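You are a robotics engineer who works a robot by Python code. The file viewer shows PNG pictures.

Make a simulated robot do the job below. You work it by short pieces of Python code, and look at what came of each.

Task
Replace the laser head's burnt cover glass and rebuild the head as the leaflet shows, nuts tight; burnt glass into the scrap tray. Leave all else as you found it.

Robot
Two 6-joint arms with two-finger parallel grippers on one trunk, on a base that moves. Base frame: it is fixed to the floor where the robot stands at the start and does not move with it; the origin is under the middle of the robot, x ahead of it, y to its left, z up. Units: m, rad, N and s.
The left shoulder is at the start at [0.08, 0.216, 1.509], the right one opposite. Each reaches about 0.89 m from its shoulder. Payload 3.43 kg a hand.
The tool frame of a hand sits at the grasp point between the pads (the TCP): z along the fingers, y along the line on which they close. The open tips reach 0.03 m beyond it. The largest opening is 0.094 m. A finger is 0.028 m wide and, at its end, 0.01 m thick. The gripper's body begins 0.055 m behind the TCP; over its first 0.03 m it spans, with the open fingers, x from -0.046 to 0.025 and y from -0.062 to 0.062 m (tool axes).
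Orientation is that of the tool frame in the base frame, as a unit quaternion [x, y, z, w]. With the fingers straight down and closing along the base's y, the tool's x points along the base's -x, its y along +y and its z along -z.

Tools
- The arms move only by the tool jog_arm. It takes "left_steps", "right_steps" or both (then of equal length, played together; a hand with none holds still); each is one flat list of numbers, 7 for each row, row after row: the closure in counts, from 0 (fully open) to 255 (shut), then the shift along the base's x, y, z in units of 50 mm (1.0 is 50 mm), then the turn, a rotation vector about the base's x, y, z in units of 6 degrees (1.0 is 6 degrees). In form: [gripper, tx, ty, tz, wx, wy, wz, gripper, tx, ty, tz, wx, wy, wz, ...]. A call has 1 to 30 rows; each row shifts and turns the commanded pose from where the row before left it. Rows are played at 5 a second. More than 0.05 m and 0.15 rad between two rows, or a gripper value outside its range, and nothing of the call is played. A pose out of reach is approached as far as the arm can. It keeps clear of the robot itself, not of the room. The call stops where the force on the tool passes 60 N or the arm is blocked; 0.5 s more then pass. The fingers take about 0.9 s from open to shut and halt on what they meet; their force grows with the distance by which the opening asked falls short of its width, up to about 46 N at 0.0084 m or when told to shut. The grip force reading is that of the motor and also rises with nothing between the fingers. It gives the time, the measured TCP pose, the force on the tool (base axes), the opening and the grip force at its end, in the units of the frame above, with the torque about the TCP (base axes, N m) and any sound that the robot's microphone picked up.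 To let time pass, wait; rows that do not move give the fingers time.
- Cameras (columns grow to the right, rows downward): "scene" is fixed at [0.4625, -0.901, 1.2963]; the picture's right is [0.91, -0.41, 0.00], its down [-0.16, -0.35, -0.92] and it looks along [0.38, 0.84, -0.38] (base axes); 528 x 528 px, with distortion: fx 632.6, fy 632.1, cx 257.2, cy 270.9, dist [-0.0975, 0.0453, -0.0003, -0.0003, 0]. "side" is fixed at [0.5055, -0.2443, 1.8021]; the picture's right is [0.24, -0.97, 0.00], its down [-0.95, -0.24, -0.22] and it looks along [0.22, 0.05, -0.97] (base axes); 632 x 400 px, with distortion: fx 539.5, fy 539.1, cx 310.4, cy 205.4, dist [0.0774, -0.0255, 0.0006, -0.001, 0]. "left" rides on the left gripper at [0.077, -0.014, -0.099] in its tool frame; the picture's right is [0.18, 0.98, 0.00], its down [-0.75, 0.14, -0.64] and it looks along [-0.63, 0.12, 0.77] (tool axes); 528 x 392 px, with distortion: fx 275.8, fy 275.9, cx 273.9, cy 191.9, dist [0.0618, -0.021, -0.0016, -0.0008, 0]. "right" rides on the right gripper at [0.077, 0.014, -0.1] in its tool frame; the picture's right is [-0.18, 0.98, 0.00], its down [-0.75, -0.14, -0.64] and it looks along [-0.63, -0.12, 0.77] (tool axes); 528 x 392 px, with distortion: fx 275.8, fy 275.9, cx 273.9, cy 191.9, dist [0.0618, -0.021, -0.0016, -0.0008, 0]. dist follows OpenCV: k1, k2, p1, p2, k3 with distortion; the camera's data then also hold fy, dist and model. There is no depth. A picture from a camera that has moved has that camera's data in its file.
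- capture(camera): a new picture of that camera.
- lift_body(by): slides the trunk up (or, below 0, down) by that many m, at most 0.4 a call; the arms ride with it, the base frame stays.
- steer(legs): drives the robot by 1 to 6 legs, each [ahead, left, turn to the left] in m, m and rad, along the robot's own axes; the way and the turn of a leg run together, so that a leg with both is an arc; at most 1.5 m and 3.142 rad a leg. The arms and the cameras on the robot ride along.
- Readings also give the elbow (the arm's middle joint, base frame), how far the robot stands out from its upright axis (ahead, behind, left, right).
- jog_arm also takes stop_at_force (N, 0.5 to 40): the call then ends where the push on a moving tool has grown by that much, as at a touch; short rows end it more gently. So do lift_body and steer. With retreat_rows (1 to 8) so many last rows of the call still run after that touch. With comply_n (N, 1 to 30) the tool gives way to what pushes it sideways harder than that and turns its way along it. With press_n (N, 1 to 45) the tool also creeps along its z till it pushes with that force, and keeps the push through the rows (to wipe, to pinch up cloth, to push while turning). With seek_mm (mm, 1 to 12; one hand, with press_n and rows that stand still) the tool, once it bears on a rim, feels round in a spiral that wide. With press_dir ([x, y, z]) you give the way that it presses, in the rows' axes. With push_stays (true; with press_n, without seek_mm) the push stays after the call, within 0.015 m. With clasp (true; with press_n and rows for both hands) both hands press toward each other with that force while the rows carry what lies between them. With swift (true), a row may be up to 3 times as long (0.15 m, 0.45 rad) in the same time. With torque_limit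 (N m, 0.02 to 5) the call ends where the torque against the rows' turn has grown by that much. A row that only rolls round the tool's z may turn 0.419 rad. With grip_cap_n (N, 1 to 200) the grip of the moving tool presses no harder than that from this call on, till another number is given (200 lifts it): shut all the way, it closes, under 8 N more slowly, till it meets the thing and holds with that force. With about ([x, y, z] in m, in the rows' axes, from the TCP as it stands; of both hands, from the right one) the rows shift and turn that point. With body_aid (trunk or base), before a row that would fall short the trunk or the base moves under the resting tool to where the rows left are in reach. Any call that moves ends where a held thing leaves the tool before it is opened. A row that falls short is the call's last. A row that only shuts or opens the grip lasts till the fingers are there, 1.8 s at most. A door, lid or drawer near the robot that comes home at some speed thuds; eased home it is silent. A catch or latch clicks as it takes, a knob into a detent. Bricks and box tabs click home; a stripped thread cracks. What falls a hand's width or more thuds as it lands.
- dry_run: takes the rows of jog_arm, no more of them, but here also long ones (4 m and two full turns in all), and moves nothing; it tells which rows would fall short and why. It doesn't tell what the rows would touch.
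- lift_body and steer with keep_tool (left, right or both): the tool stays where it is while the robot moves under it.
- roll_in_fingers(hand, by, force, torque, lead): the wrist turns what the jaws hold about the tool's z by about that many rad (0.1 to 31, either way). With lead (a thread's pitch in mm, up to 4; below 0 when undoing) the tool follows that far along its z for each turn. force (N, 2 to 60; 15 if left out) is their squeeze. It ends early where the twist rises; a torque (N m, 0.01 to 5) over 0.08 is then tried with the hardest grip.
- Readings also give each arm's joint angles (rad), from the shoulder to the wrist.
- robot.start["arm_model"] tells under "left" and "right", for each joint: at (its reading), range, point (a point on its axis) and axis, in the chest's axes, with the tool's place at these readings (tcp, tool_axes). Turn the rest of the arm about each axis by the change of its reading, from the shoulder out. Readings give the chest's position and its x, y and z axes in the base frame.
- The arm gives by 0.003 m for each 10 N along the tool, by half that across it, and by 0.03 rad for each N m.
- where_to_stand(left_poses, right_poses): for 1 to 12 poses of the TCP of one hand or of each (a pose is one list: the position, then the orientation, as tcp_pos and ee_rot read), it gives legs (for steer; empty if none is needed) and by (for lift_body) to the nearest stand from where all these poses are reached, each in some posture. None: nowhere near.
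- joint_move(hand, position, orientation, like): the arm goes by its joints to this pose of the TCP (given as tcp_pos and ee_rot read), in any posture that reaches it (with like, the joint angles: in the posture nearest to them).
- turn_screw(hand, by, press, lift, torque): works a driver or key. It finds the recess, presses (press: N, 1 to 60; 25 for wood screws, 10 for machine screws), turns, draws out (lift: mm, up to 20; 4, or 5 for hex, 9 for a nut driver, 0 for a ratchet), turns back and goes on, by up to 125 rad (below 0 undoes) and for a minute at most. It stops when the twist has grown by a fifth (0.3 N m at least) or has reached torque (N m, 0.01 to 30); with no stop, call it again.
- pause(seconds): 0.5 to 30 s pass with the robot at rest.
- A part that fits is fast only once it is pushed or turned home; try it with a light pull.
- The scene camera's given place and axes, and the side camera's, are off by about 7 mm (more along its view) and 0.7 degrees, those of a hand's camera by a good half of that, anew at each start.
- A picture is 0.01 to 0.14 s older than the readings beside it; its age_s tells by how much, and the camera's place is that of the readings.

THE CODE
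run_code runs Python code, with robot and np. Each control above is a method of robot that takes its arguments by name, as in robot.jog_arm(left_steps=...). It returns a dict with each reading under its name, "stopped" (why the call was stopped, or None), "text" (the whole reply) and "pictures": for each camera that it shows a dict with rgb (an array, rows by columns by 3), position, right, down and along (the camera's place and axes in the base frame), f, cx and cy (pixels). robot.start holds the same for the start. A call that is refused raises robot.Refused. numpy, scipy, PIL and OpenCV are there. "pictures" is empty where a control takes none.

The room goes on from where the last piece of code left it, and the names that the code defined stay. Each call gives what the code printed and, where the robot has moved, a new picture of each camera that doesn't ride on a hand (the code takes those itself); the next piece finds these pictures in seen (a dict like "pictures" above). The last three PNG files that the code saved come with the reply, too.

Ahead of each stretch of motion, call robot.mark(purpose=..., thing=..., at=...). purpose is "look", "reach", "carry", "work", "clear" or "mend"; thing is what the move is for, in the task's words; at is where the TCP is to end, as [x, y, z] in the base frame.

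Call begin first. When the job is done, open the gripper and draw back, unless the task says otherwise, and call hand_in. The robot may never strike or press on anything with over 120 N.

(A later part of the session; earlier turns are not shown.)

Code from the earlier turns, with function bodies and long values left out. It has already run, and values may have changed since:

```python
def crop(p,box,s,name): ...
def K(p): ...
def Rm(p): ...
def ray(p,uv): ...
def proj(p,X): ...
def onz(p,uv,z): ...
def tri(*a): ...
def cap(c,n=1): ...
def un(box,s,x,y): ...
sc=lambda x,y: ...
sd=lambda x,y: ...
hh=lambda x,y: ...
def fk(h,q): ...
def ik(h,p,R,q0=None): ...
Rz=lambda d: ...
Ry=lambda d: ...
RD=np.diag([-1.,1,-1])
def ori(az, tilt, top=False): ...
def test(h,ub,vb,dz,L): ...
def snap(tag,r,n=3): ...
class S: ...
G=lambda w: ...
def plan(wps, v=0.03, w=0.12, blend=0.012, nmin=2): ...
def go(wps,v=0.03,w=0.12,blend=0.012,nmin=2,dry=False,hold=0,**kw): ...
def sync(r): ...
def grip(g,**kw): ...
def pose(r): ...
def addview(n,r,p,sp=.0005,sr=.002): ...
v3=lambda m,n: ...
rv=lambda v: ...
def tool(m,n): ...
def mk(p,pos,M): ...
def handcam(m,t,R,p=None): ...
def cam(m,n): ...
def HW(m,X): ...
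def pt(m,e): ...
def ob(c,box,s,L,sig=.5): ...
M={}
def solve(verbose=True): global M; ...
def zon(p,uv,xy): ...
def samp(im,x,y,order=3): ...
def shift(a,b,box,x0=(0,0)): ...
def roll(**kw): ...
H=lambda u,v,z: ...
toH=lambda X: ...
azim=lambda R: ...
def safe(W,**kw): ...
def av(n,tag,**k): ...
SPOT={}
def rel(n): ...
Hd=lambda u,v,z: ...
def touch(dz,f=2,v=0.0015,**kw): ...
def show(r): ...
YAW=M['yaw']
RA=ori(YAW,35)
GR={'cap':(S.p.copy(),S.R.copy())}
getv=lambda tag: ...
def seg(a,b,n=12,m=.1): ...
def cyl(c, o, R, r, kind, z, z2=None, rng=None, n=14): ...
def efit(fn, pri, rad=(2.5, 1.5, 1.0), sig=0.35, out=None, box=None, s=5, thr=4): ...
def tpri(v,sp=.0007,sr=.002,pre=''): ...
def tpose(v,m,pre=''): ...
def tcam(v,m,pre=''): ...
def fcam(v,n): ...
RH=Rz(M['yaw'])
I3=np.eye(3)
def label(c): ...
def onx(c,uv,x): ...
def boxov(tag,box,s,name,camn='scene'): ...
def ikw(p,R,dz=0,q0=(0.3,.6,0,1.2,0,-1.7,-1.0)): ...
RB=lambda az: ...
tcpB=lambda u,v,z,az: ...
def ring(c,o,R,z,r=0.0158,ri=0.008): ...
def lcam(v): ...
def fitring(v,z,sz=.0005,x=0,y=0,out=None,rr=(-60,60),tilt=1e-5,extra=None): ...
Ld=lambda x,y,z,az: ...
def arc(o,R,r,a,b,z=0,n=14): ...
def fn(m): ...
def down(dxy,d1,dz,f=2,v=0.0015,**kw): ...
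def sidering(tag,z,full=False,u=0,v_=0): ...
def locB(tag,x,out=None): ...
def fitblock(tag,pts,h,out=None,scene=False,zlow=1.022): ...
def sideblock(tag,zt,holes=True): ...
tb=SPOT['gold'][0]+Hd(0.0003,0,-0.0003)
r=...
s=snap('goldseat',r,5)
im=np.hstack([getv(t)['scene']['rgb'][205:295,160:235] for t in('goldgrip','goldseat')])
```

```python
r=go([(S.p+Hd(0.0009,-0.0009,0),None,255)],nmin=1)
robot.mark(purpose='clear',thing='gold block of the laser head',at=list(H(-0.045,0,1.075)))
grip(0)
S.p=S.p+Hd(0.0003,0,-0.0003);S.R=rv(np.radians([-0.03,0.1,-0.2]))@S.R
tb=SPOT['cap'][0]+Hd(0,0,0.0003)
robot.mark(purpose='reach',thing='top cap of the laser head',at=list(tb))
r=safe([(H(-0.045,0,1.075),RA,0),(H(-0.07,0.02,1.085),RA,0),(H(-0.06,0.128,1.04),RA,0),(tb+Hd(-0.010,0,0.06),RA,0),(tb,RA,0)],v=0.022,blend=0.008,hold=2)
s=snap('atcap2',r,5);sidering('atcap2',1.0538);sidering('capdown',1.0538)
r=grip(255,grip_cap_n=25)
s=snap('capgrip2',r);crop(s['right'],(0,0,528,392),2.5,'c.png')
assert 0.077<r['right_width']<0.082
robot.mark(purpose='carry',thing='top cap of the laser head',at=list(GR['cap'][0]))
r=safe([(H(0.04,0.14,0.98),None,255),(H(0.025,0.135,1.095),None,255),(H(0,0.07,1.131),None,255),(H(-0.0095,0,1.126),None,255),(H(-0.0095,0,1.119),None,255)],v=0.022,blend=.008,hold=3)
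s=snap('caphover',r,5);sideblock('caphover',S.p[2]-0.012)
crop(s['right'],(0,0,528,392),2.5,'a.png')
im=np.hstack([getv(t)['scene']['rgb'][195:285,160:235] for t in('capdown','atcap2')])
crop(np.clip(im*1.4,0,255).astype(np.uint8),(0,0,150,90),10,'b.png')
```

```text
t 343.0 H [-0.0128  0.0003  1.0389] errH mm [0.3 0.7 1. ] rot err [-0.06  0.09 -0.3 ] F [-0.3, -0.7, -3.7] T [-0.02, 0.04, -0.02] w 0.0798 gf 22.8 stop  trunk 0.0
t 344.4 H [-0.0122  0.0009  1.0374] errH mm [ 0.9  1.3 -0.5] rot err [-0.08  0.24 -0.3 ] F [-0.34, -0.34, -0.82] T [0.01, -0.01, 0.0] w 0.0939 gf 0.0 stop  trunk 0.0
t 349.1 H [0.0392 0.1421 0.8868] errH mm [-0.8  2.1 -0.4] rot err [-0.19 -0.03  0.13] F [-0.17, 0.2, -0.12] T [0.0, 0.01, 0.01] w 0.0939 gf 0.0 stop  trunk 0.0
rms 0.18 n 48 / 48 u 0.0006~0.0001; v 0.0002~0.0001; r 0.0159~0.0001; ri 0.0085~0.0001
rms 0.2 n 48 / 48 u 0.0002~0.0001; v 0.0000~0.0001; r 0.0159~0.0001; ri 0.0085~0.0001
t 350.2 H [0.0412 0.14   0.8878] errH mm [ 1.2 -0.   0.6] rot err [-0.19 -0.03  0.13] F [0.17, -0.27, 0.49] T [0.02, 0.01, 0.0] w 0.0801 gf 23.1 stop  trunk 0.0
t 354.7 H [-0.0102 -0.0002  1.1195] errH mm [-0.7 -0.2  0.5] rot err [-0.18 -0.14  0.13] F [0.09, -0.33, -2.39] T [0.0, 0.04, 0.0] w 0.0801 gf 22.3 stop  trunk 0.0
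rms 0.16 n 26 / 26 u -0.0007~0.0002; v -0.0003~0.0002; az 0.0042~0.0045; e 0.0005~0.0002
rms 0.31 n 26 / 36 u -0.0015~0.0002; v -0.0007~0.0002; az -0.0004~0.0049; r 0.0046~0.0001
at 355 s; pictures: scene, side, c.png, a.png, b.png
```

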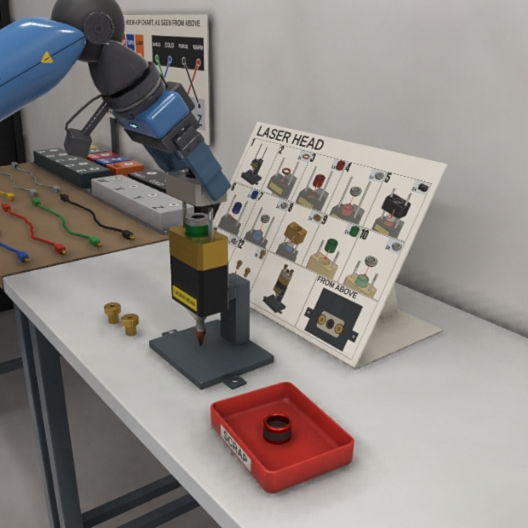

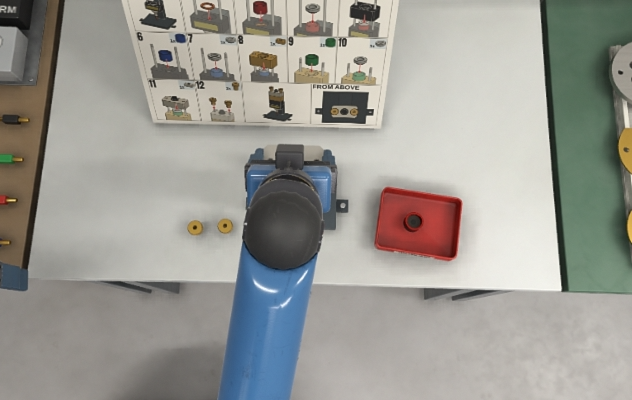

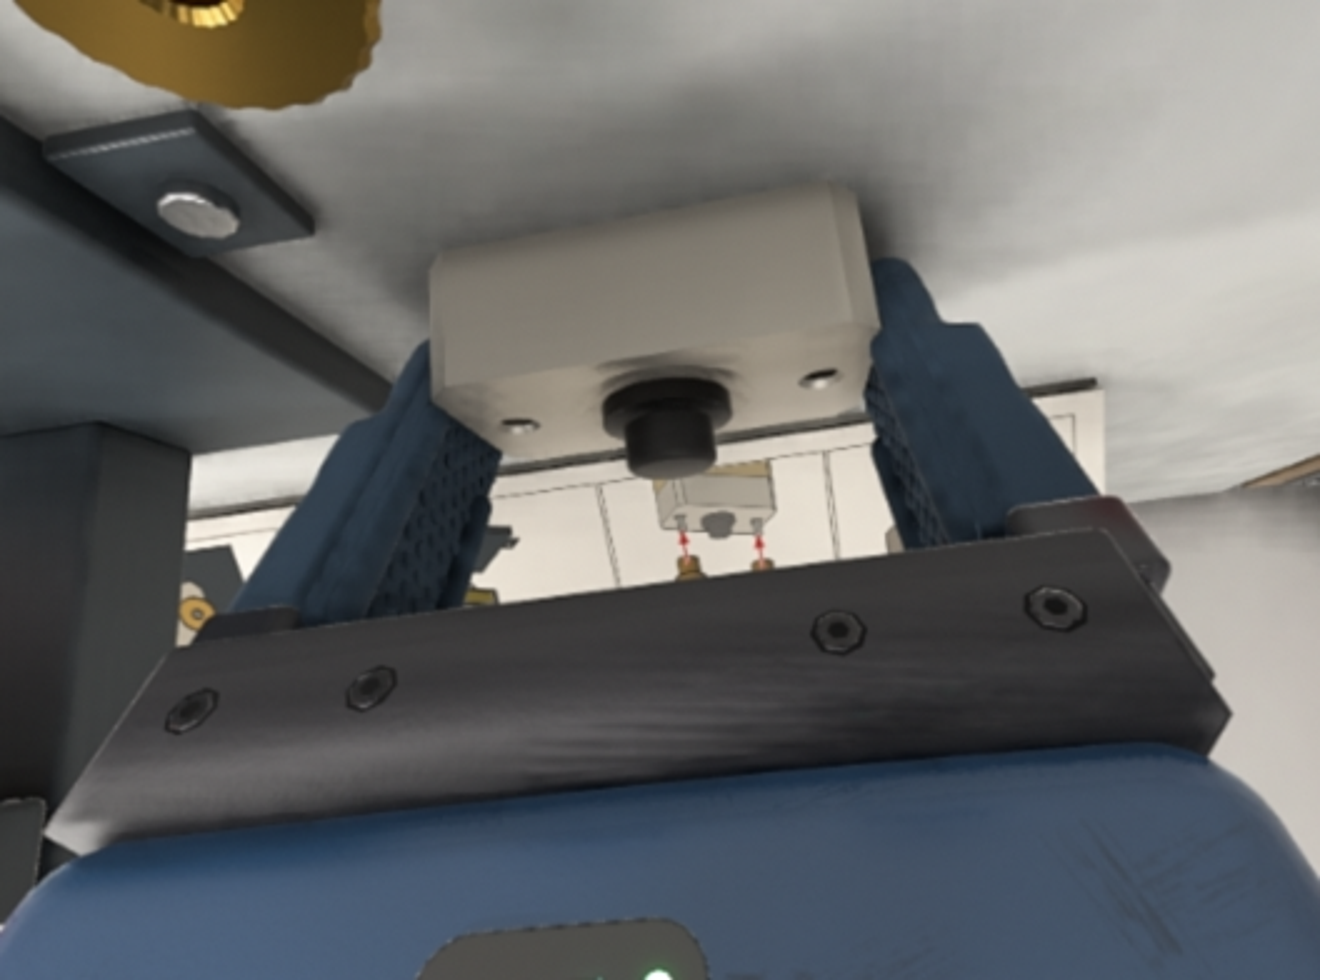

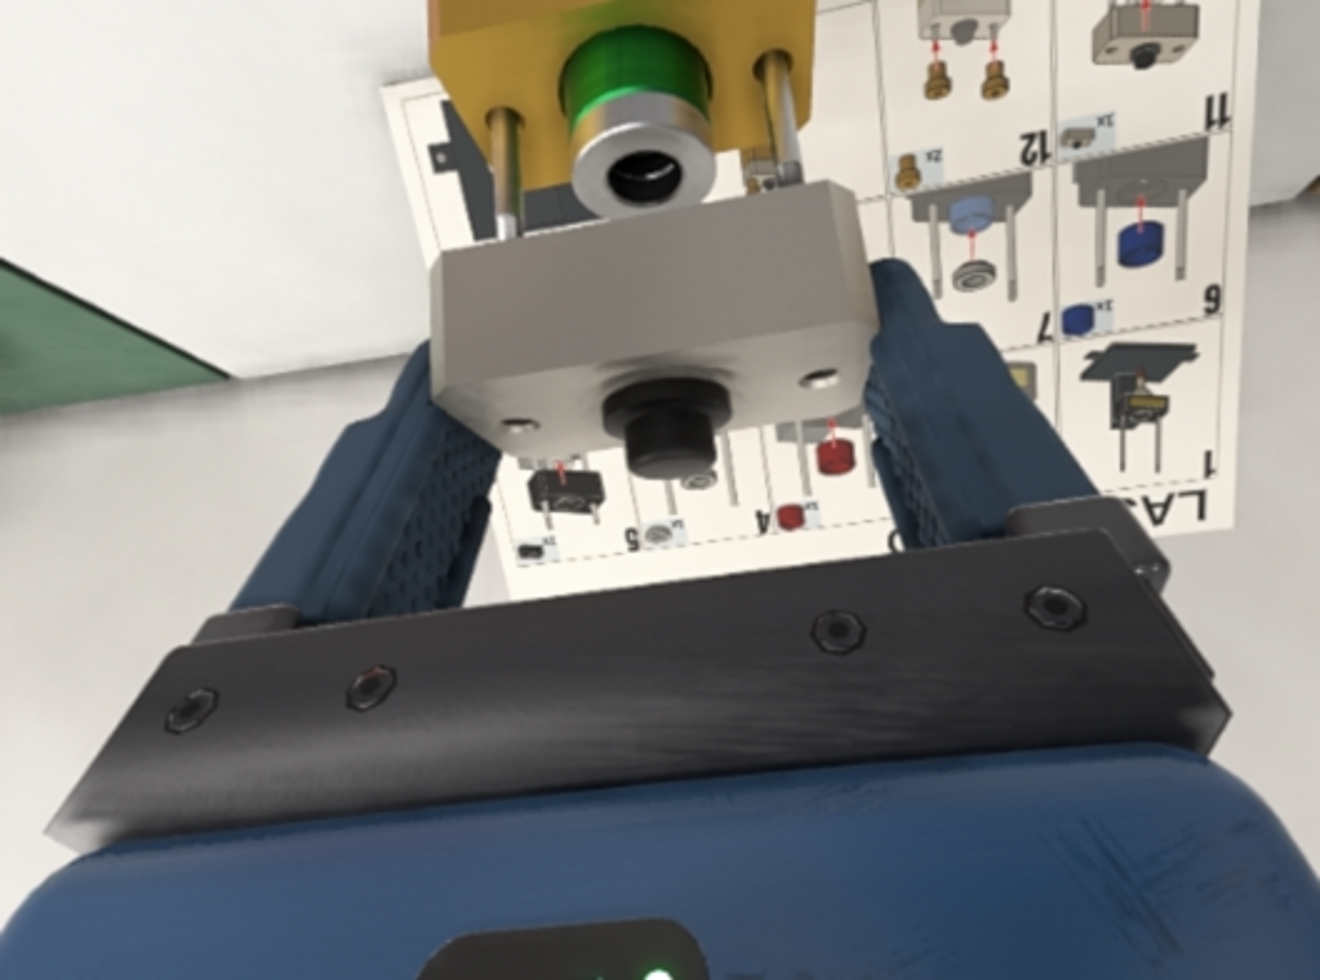

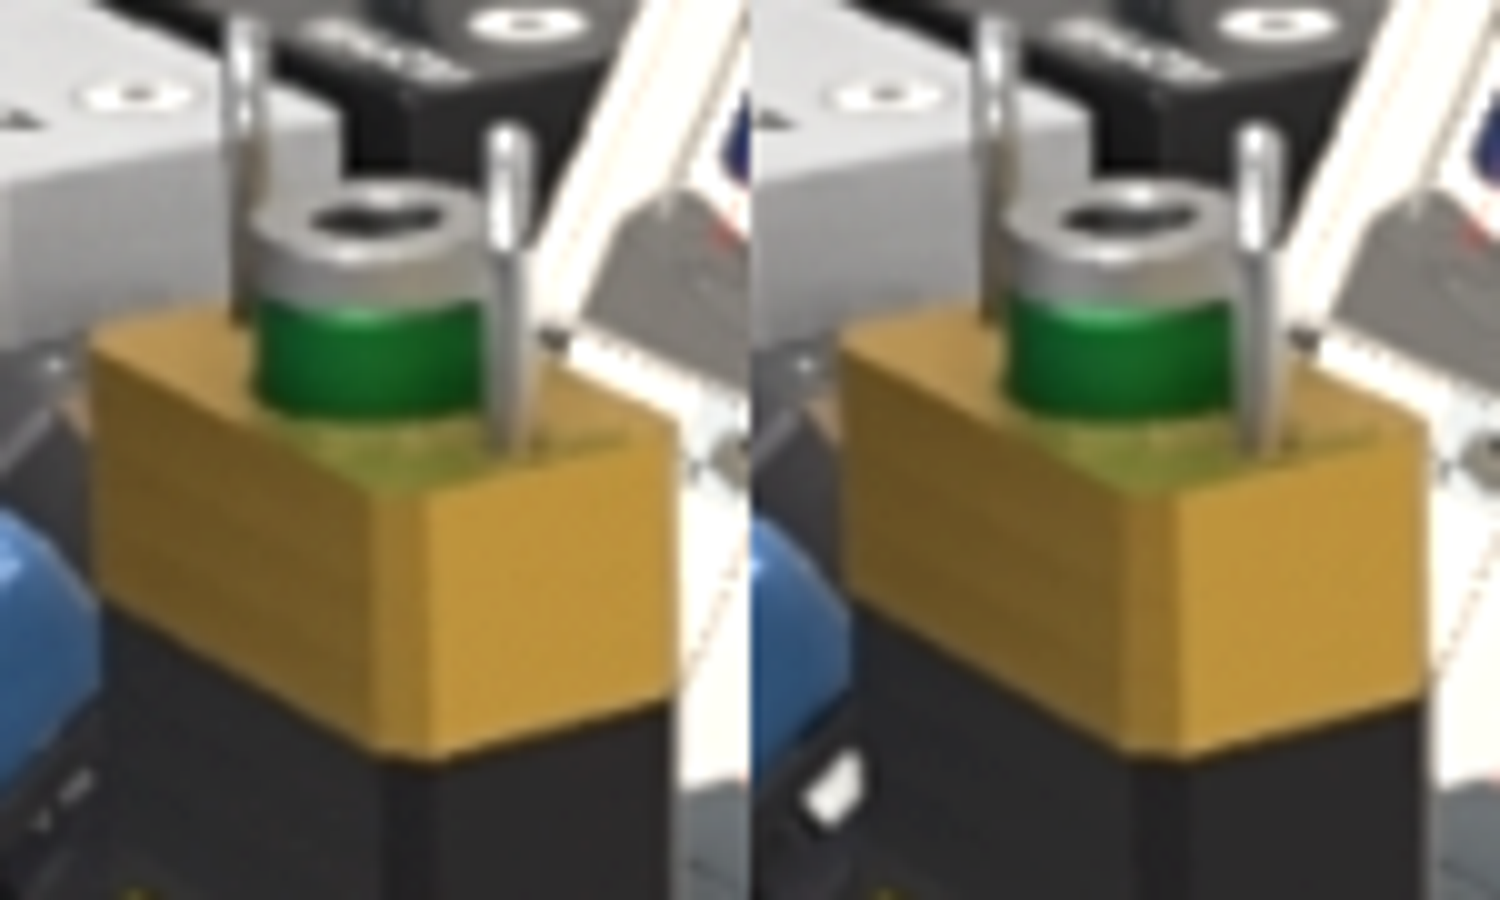

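```python
m2=fitblock('caphover',[(443,252),(829,181),(449,386),(853,320)],.0268,zlow=1.038)
r=down((0.0013,0.0005),0.002,-0.015,f=5,v=0.002)
if not r['stopped']:
    s=snap('capon',r);sideblock('capon',S.p[2]-0.012)
    r=touch(1.066-S.p[2],f=7,v=0.003)
s=snap('capseat',r,5)
crop(s['right'],(0,0,528,392),2.5,'a.png')
im=np.hstack([getv(t)['scene']['rgb'][185:275,160:235] for t in('capgrip','capseat')])
crop(np.clip(im*1.4,0,255).astype(np.uint8),(0,0,150,90),10,'b.png')
```

```text
rms 0.3 n 135 / 150 tu -0.0092~0.0002; tv -0.0005~0.0002; tz 1.1194~0.0002; r0 -0.0023~0.0022; r1 -0.0028~0.0032; r2 0.0004~0.0019; du 0.0088~0.0002; dv 0.0000~0.0001; dz -0.0380~0.0002; au -0.0010~0.0027; av -0.0080~0.0053; az 0.0030~0.0031
  ==> caphover block bottom centre [-0.0004 -0.0005  1.0814] tilt deg [-0.06 -0.46  0.17]
t 357.2 H [-0.009  -0.0006  1.1045] errH mm [-0.8 -1.1  0.5] rot err [-0.18 -0.14  0.13] F [0.9, -1.1, -2.1] T [-0.05, 0.02, -0.06] w 0.0801 gf 22.6 stop  trunk 0.0
rms 0.13 n 26 / 26 u -0.0004~0.0002; v 0.0005~0.0002; az 0.0012~0.0045; e 0.0005~0.0002
rms 0.36 n 25 / 36 u -0.0013~0.0002; v 0.0003~0.0002; az 0.0010~0.0054; r 0.0046~0.0001
t 360.8 H [-0.0091 -0.0006  1.0711] errH mm [-0.9 -1.1  5.1] rot err [-0.14 -0.14  0.02] F [-0.4, -0.6, -1.0] T [0.0, 0.02, -0.04] w 0.0801 gf 22.2 stop stopped in row 15 (right hand): the force on the tool changed by as much as was asked; the commanded pose now  trunk 0.0
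at 361 s; pictures: scene, side, a.png, b.png
```

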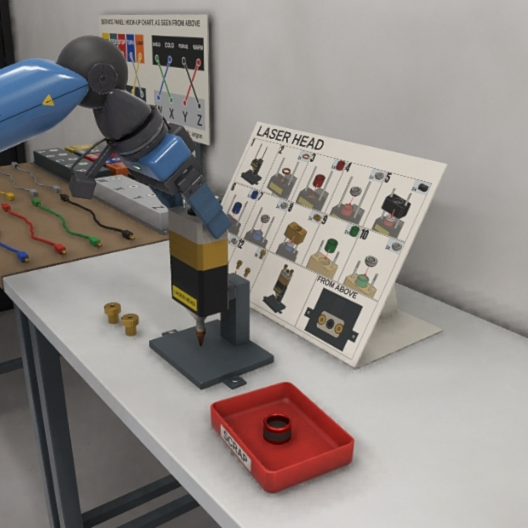

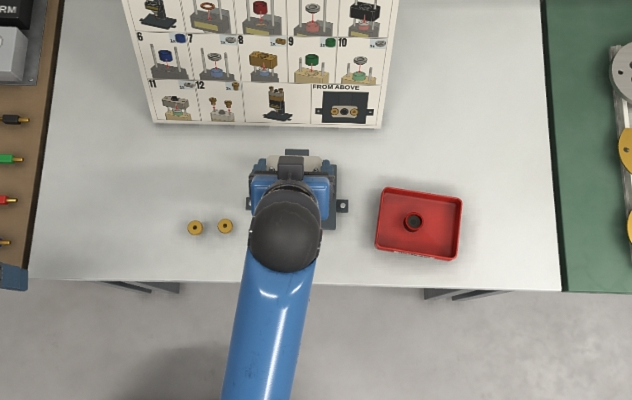

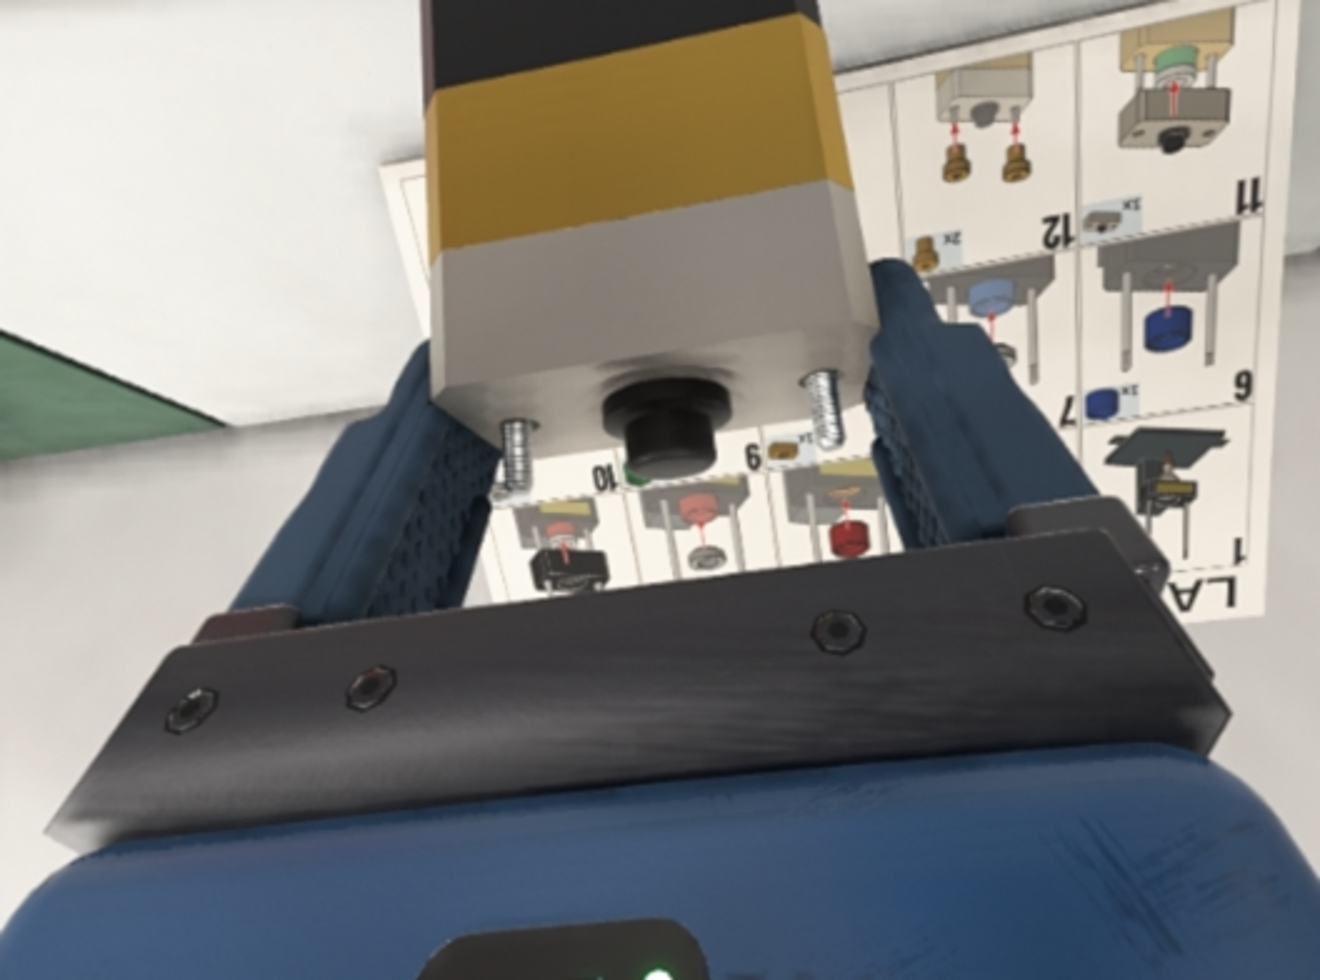

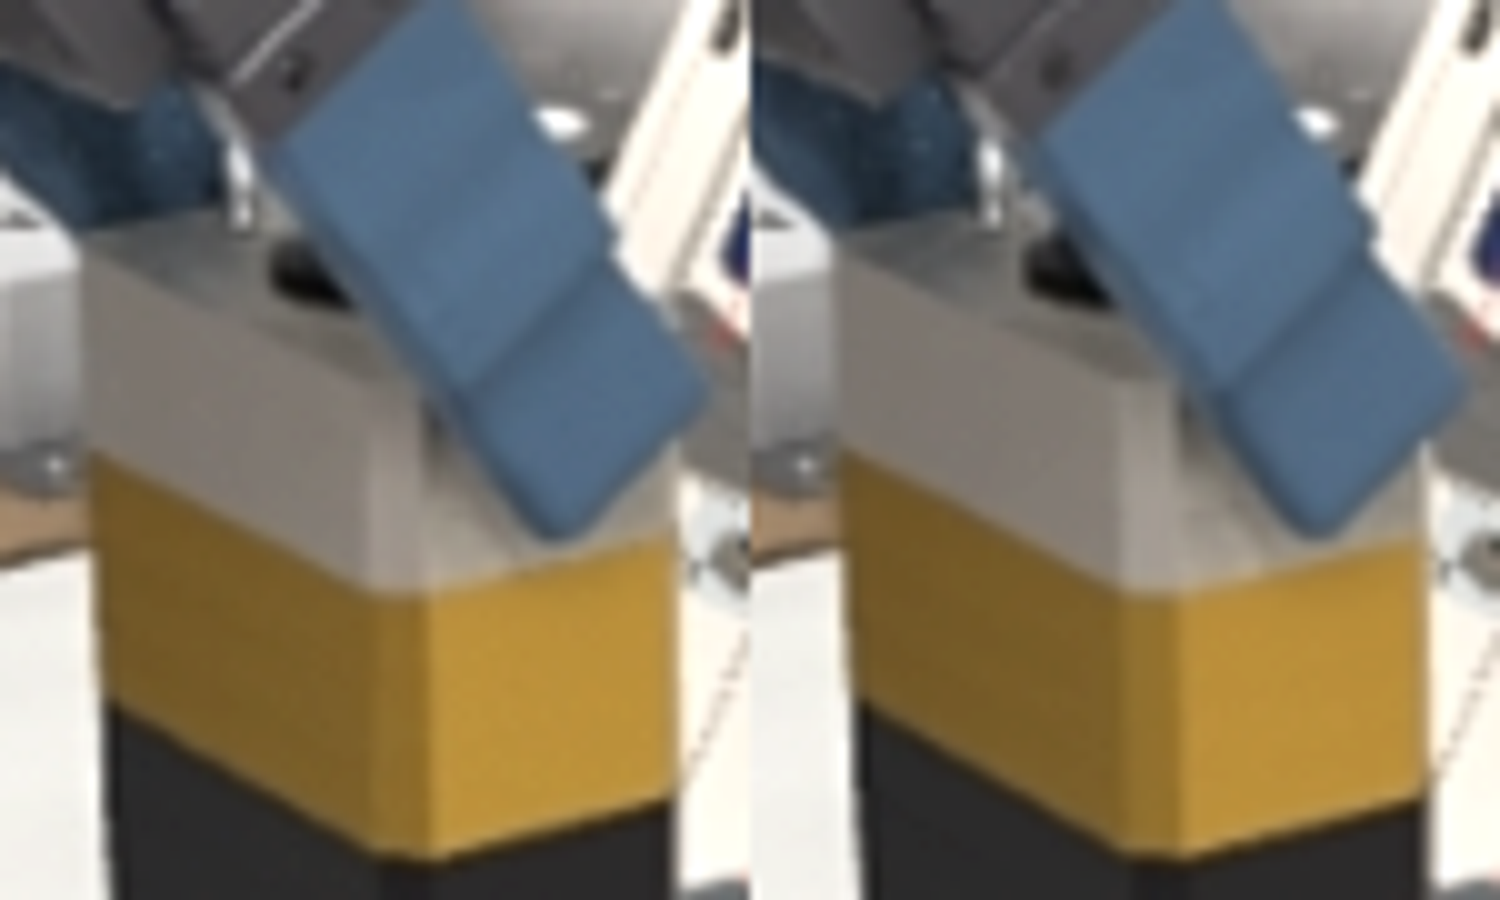

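```python
def sidenut(tag,u,v_,z=.877):
    c=fcam(getv(tag),'side')
    return efit(lambda m:[(c,arc(H(m['u'],m['v'],z),RH,m['r'],-30,150,n=24)),(c,arc(H(m['u'],m['v'],z),RH,m['ri'],0,345,n=24))],dict(u=(u,.003),v=(v_,.003),r=(.013,.0003),ri=(.0037,.0005)),rad=(1.5,1,1))
nR=sidenut('capseat',-.05,.175);nL=sidenut('capseat',-.045,.122)
robot.mark(purpose='clear',thing='top cap of the laser head',at=list(H(-0.033,0,1.103)))
grip(0)
S.p=S.p+Hd(-0.0005,-0.0005,0);S.R=rv(np.radians([-0.12,-0.1,0.08]))@S.R
RV=ori(YAW,0);tb=H(nR['u'],nR['v'],0.8985)
robot.mark(purpose='reach',thing='right nut',at=list(tb))
r=safe([(H(-0.033,0,1.103),RA,0),(H(-0.05,0.025,1.12),RA,0),(H(-0.06,0.13,1.075),ori(YAW,20),G(0.06)),(tb+[0,0,0.075],RV,G(0.036)),(tb+[0,0,0.016],RV,G(0.036))],v=0.022,blend=0.008,hold=2)
s=snap('hovernutR',r,5)
def fitnut(v,d,sd=.0004,out=None,held=False):
    c=handcam(M,np.zeros(3),RD,v['right'])
    def fn(m):
        o=np.array([m['x'],m['y'],-m['d']]);R=rv([m['ax'],m['ay'],0])
        return [(c,cyl(c,o,R,m['r'],'B',0,rng=(-55,55) if held else(-80,80),n=20)),(c,cyl(c,o,R,m['ri'],'F',0,rng=(-110,110),n=16)),(c,cyl(c,o,R,m['rs'],'F',-.028,rng=(-50,50),n=12))]
    return efit(fn,dict(x=(0,.003),y=(0,.003),d=(d,sd),r=(.013,.0001),ri=(.0038,.0003),rs=(.0085,.0005),ax=(0,.02 if held else .002),ay=(0,.002)),out=out,rad=(3,2,1))
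fitnut(getv('nutLdown'),.0218,held=True);fitnut(getv('nutRdown'),.0218,held=True);fitnut(getv('atR'),.022)
mn=fitnut(s,S.p[2]-.877,out='b.png')
crop(s['right'],(170,60,370,220),6,'a.png')
```

```text
rms 0.14 n 48 / 48 u -0.0506~0.0001; v 0.1748~0.0002; r 0.0131~0.0002; ri 0.0034~0.0001
rms 0.13 n 48 / 48 u -0.0465~0.0001; v 0.1233~0.0002; r 0.0130~0.0001; ri 0.0036~0.0001
t 361.6 H [-0.0072  0.0003  1.0717] errH mm [ 1.  -0.2  0.6] rot err [-0.18 -0.14  0.13] F [-0.13, -0.53, -0.48] T [0.0, -0.03, 0.05] w 0.0939 gf 0.0 stop  trunk 0.0
t 366.2 H [-0.0518  0.1738  0.916 ] errH mm [-1.1 -1.   1.5] rot err [ 0.23  0.03 -0.17] F [0.16, 0.29, 0.16] T [0.04, 0.01, -0.01] w 0.0358 gf 0.2 stop  trunk 0.0
rms 0.24 n 47 / 48 x -0.0001~0.0003; y 0.0000~0.0001; d 0.0220~0.0005; r 0.0123~0.0001; ri 0.0038~0.0001; rs 0.0083~0.0001; ax -0.0004~0.0056; ay 0.0004~0.0020
rms 0.23 n 47 / 48 x 0.0003~0.0003; y 0.0001~0.0001; d 0.0220~0.0004; r 0.0123~0.0001; ri 0.0038~0.0001; rs 0.0084~0.0001; ax -0.0126~0.0060; ay 0.0003~0.0020
rms 0.27 n 45 / 48 x -0.0001~0.0003; y 0.0004~0.0001; d 0.0222~0.0005; r 0.0126~0.0001; ri 0.0037~0.0001; rs 0.0083~0.0001; ax -0.0009~0.0022; ay 0.0003~0.0020
rms 0.28 n 47 / 48 x 0.0011~0.0003; y 0.0000~0.0001; d 0.0377~0.0005; r 0.0126~0.0001; ri 0.0037~0.0001; rs 0.0080~0.0002; ax -0.0003~0.0020; ay 0.0006~0.0021
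at 366 s; pictures: scene, side, b.png, a.png
```

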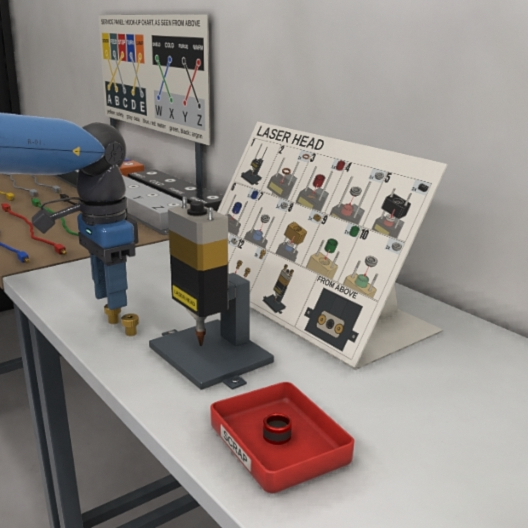

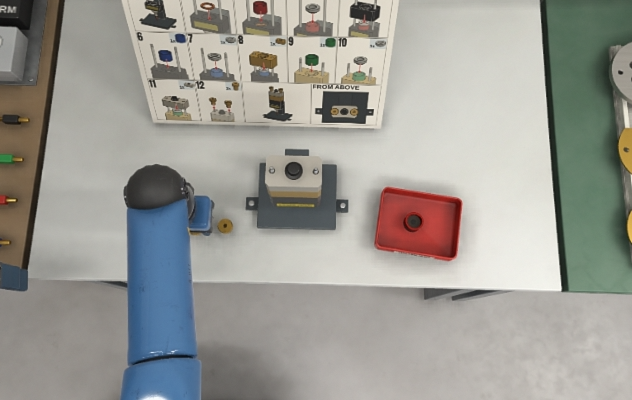

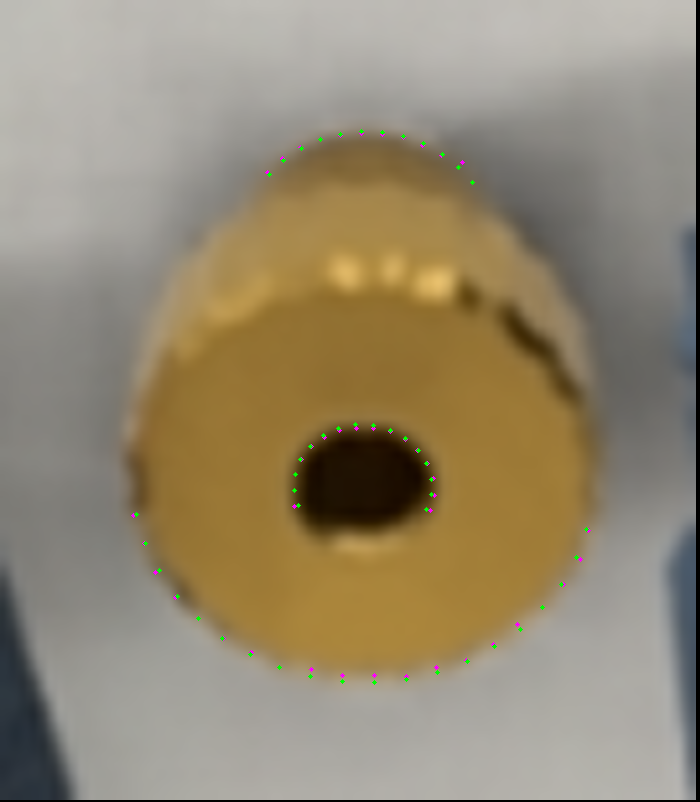

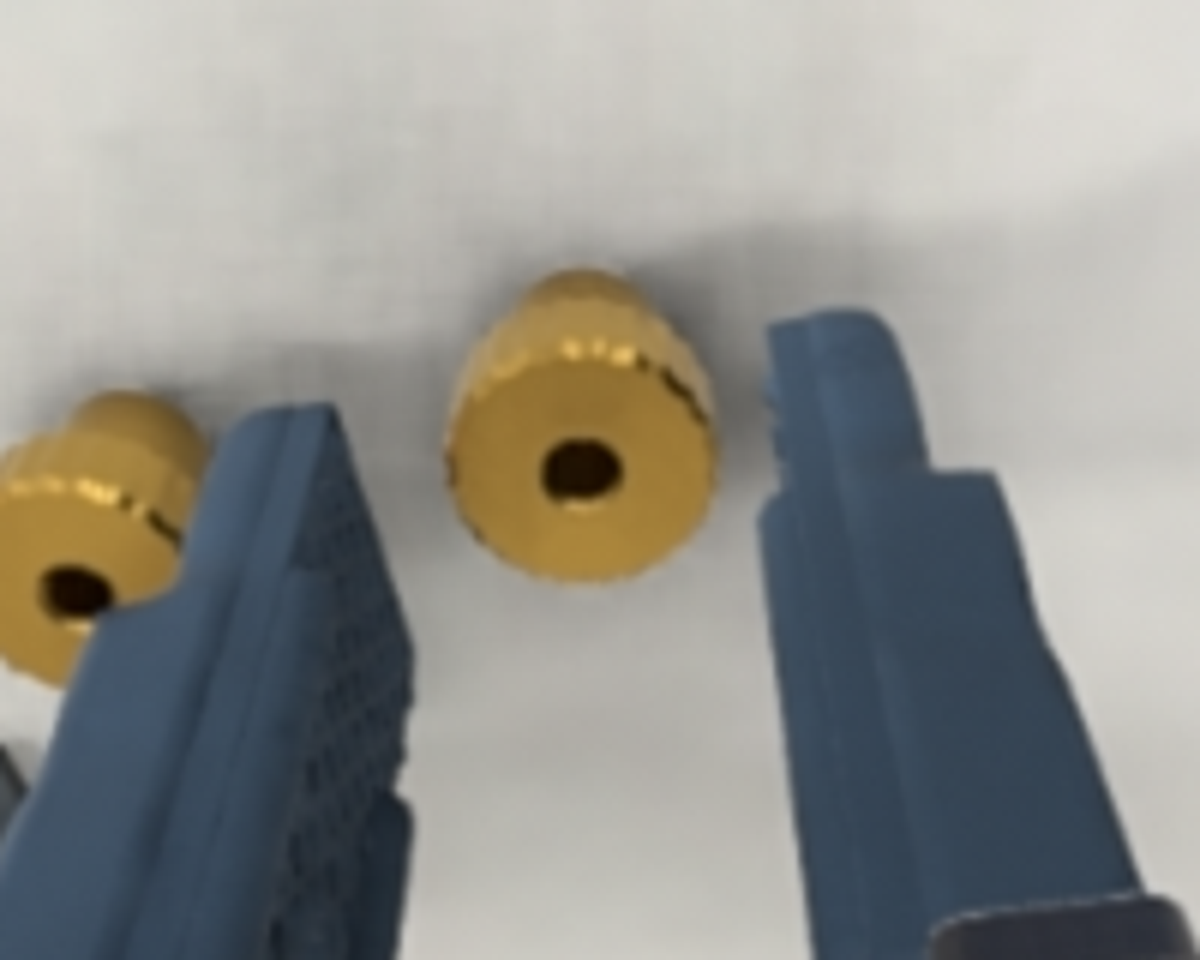

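```python
S.p=S.p+Hd(-0.001,-0.0003,0.0005);S.R=rv(np.radians([0.15,0.02,-0.1]))@S.R
r=go([(S.p+Hd(0.0013,0,-0.008),RV,None),(S.p+Hd(0.0013,0,-0.016),RV,None)],v=0.008,blend=.002,hold=1)
r=grip(255,grip_cap_n=15)
s=snap('nutRgrip',r,5);fitnut(s,.022,held=True)
assert 0.023<r['right_width']<0.027
robot.mark(purpose='carry',thing='right nut',at=list(H(0,-.031,1.113)))
r=safe([(S.p+[0,0,0.07],None,255),(H(-0.01,0.15,1.10),None,255),(H(0.004,0.075,1.143),None,255),(H(0.002,-.02,1.142),None,255),(H(0,-.031,1.136),None,255),(H(0,-.031,1.128),None,255)],v=0.022,blend=.007,hold=3)
s=snap('nutRhover',r,5);mn=fitnut(s,.022,held=True)
crop(s['right'],(170,20,410,200),5,'a.png')
crop(s['scene'],(180,170,240,230),17,'b.png')
```

```text
t 367.5 H [-0.0498  0.175   0.8988] errH mm [ 0.5  0.5 -0.2] rot err [-0.27  0.32 -0.06] F [-0.2, 0.1, 0.6] T [0.0, 0.0, 0.0] w 0.0358 gf 0.0 stop  trunk 0.0
t 368.9 H [-0.0484  0.1763  0.8995] errH mm [1.9 1.8 0.5] rot err [-0.34 -0.04 -0.06] F [0.08, -0.2, -0.09] T [-0.01, -0.01, -0.01] w 0.0251 gf 12.6 stop  trunk 0.0
rms 0.26 n 48 / 48 x -0.0007~0.0003; y 0.0000~0.0001; d 0.0222~0.0005; r 0.0123~0.0001; ri 0.0038~0.0001; rs 0.0082~0.0001; ax -0.0140~0.0055; ay 0.0002~0.0020
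t 373.8 H [ 0.0003 -0.0314  1.129 ] errH mm [ 0.3 -0.4  1. ] rot err [-0.14  0.22 -0.06] F [-0.33, 0.21, -1.0] T [0.0, -0.02, 0.03] w 0.025 gf 12.7 stop  trunk 0.0
rms 0.28 n 42 / 48 x -0.0006~0.0003; y 0.0000~0.0001; d 0.0222~0.0005; r 0.0128~0.0001; ri 0.0038~0.0001; rs 0.0082~0.0001; ax -0.0052~0.0063; ay 0.0001~0.0020
at 374 s; pictures: scene, side, a.png, b.png
```

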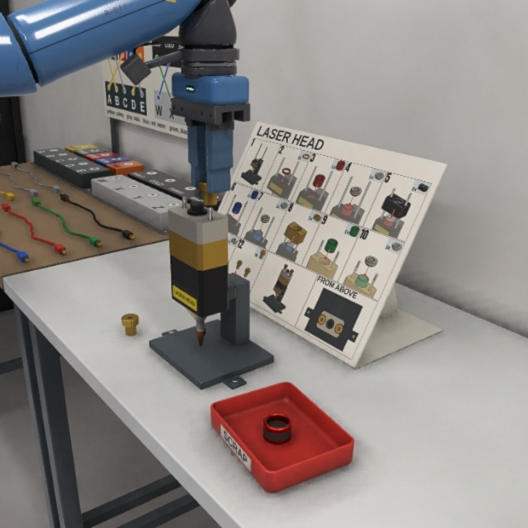

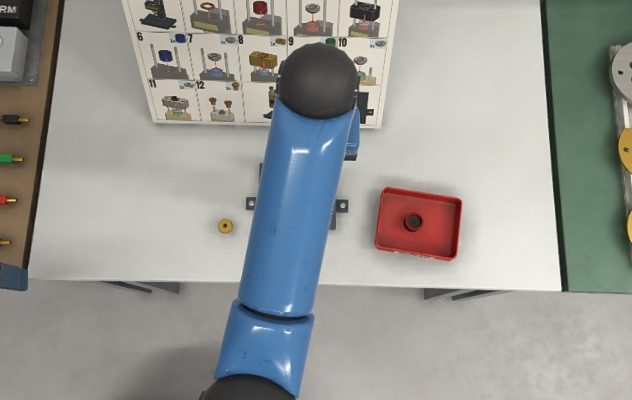

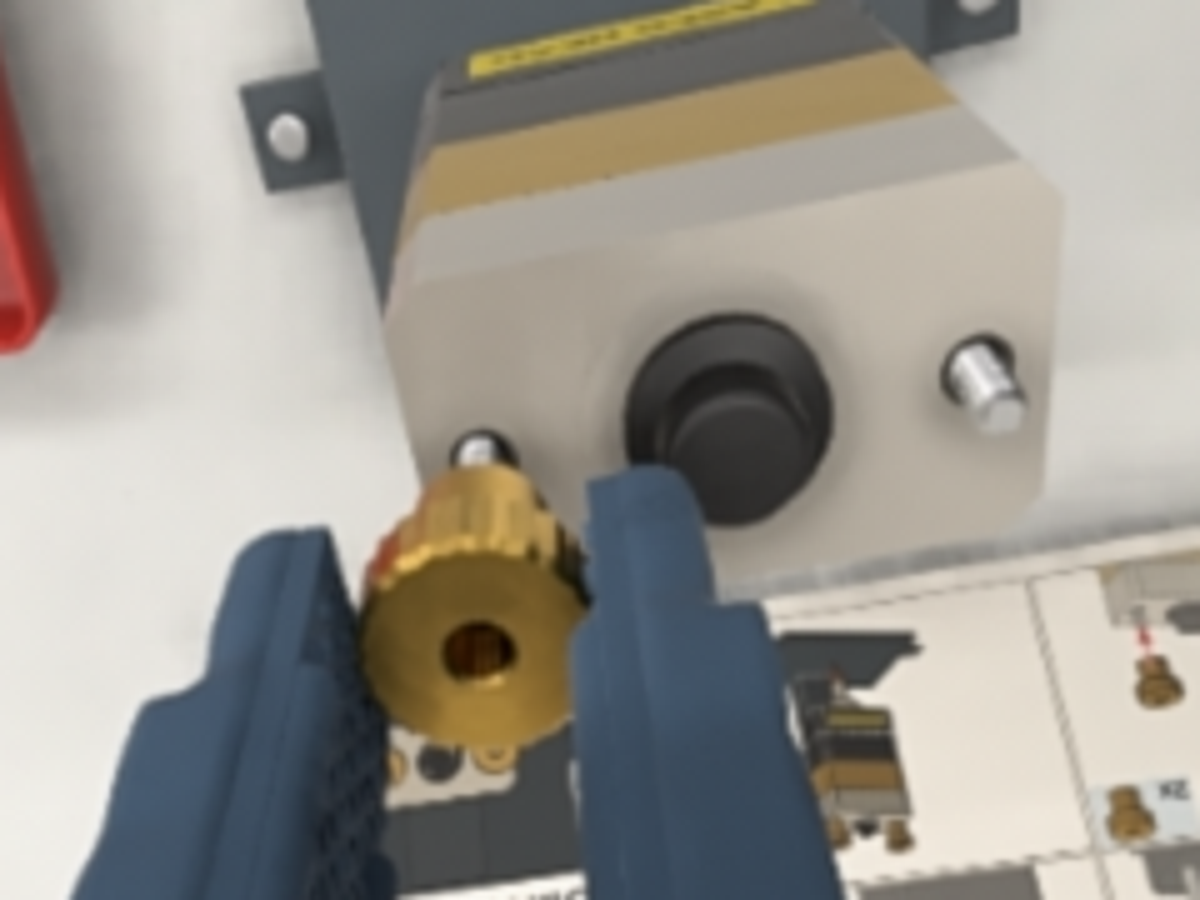

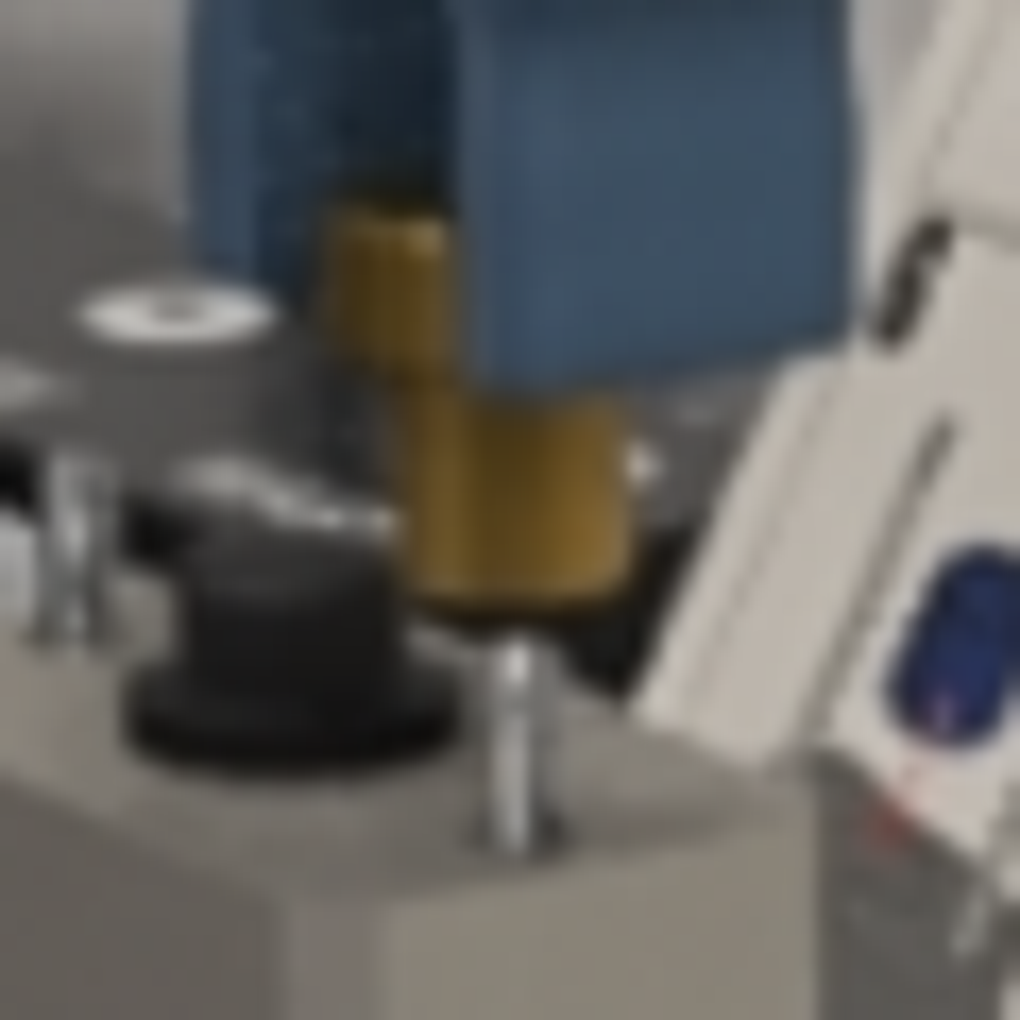

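```python
def locnut(tag,sg,out=None,d=.022,usescene=True):
    v=getv(tag);pr=tpri(v,sp=.0007);c0=fcam(v,'scene');a,b,cc=M['a'],M['b'],M['c']
    def fn(m):
        c=tcam(v,m);t,R=tpose(v,m);Rl=R@RD.T;o=t+Rl@[m['x'],m['y'],-m['d']]
        L=[(c,cyl(c,o,Rl,.0125,'B',0,rng=(-55,55),n=20)),(c,cyl(c,o,Rl,.0038,'F',0,rng=(-110,110),n=16)),(c,cyl(c,o,Rl,.0083,'F',-.028,rng=(-50,50),n=12))]
        for z in('z1','z2'): L.append((c,HW(M,seg((-b,cc-a,M[z]),(-b,a-cc,M[z]),14))))
        L.append((c,HW(M,seg((-b,-M['ll'],M['lz1']),(-b,M['ll'],M['lz1']),14))))
        L+=[(c,cyl(c,H(m['cu'],m['cv']+k*M['s'],0),I3,m['rh'],'F',M['z3'],rng=(-100,100),n=14)) for k in(-1,1)]
        L+=[(c,cyl(c,H(0,-sg*M['s'],0),I3,.003,k,1.061,1.072,n=8)) for k in'LR']
        L+=[(c,HW(M,seg((-b,k*M['ll'],M['lz0']),(-b,k*M['ll'],M['lz1']),5))) for k in(-1,1)]
        if usescene: L+=[(c0,cyl(c0,o,Rl,m['rs'],k,-.027,-.014,n=8)) for k in'LR']+[(c0,cyl(c0,o,Rl,m['rs'],'F',-.028))]
        return L
    m=efit(fn,dict(**pr,x=(0,.001),y=(0,.0005),d=(d,.0005),cu=(0,.0004),cv=(0,.0004),rh=(.0042,.0003),rs=(.0083,.0003)),out=out,rad=(2,1.5,1))
    t,R=tpose(v,m);o=toH(t+R@RD.T@[m['x'],m['y'],-m['d']-.028]);print('  ==> nut bottom',o,'off mm',(o[:2]-[0,sg*M['s']])*1e3,'axis',R[:,2]);return o-[0,sg*M['s'],0]
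off=locnut('nutRhover',-1,'a.png')
```

```text
rms 0.3 n 148 / 174 tu 0.0008~0.0002; tv -0.0306~0.0002; tz 1.1287~0.0003; r0 0.0008~0.0013; r1 -0.0034~0.0010; r2 0.0015~0.0015; x -0.0008~0.0001; y 0.0001~0.0001; d 0.0216~0.0002; cu 0.0012~0.0001; cv 0.0006~0.0001; rh 0.0041~0.0001; rs 0.0083~0.0001
  ==> nut bottom [-0.0001 -0.0306  1.079 ] off mm [-0.0796  0.3741] axis [-0.0003 -0.0008 -1.    ]
at 374 s; pictures: a.png
```

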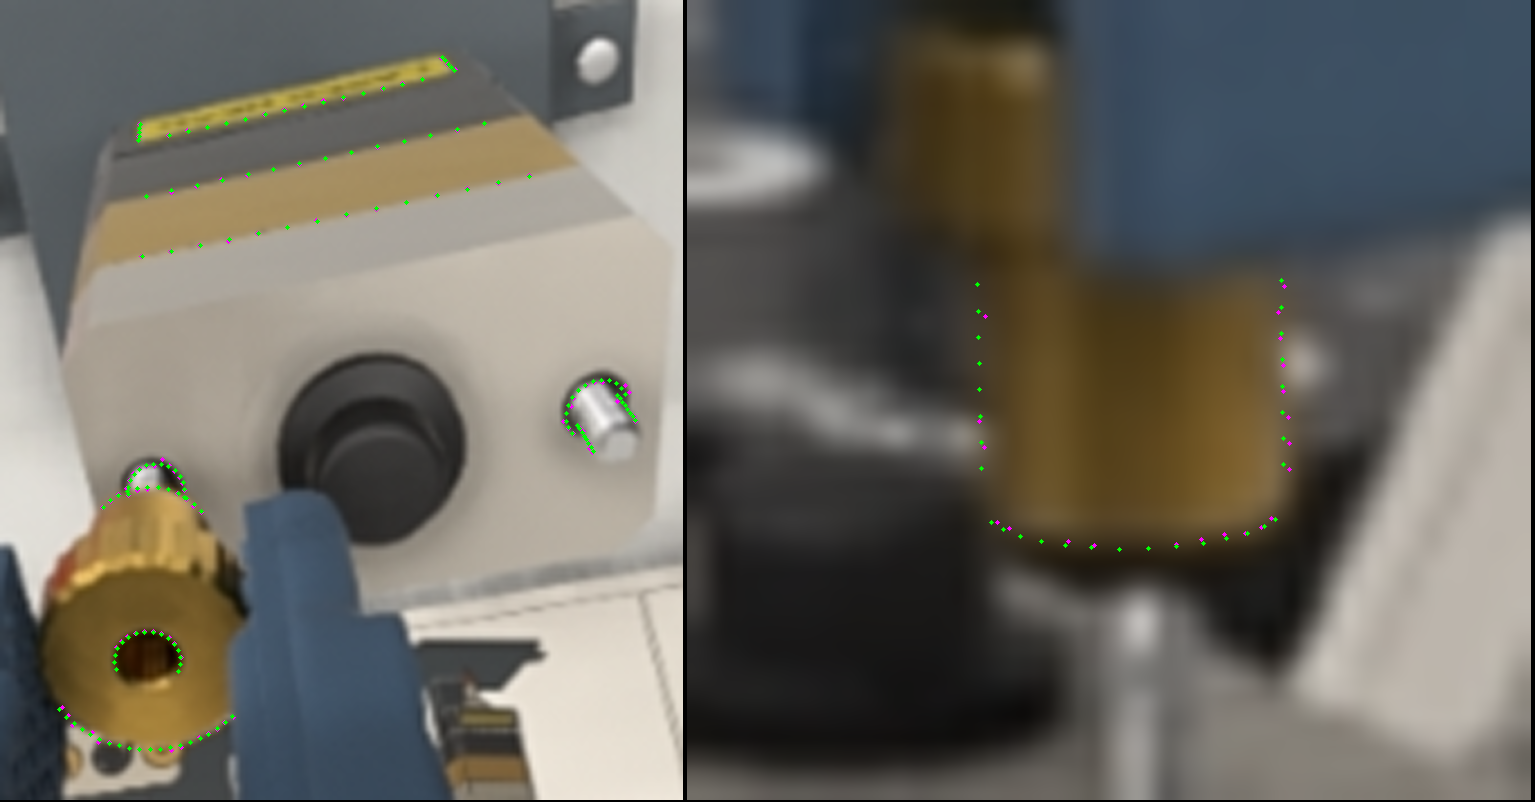

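```python
z0_=S.p[2];r=down((0.0002,-0.0002),0.002,-0.019,f=4,v=0.002);print('went',z0_-S.p[2])
s=snap('nutRon',r,5);locnut('nutRon',-1)
crop(s['right'],(170,20,410,200),5,'a.png')
crop(s['scene'],(180,170,240,230),17,'b.png')
```

```text
t 376.5 H [ 0.0015 -0.0315  1.1132] errH mm [ 1.3 -0.3  4.2] rot err [-0.14  0.22 -0.06] F [0.7, -2.1, -2.0] T [-0.05, 0.03, -0.02] w 0.025 gf 13.1 stop stopped in row 11 (right hand): the force on the tool changed by as much as was asked; the commanded pose now  trunk 0.0
went 0.014799999999999924
rms 0.28 n 145 / 174 tu 0.0006~0.0002; tv -0.0313~0.0002; tz 1.1139~0.0003; r0 0.0015~0.0013; r1 -0.0063~0.0010; r2 -0.0021~0.0016; x -0.0009~0.0001; y 0.0000~0.0001; d 0.0219~0.0002; cu 0.0009~0.0002; cv -0.0005~0.0001; rh 0.0035~0.0001; rs 0.0088~0.0002
  ==> nut bottom [-0.0002 -0.0314  1.064 ] off mm [-0.2477 -0.4323] axis [ 0.0015 -0.0019 -1.    ]
at 376 s; pictures: scene, side, a.png, b.png
```

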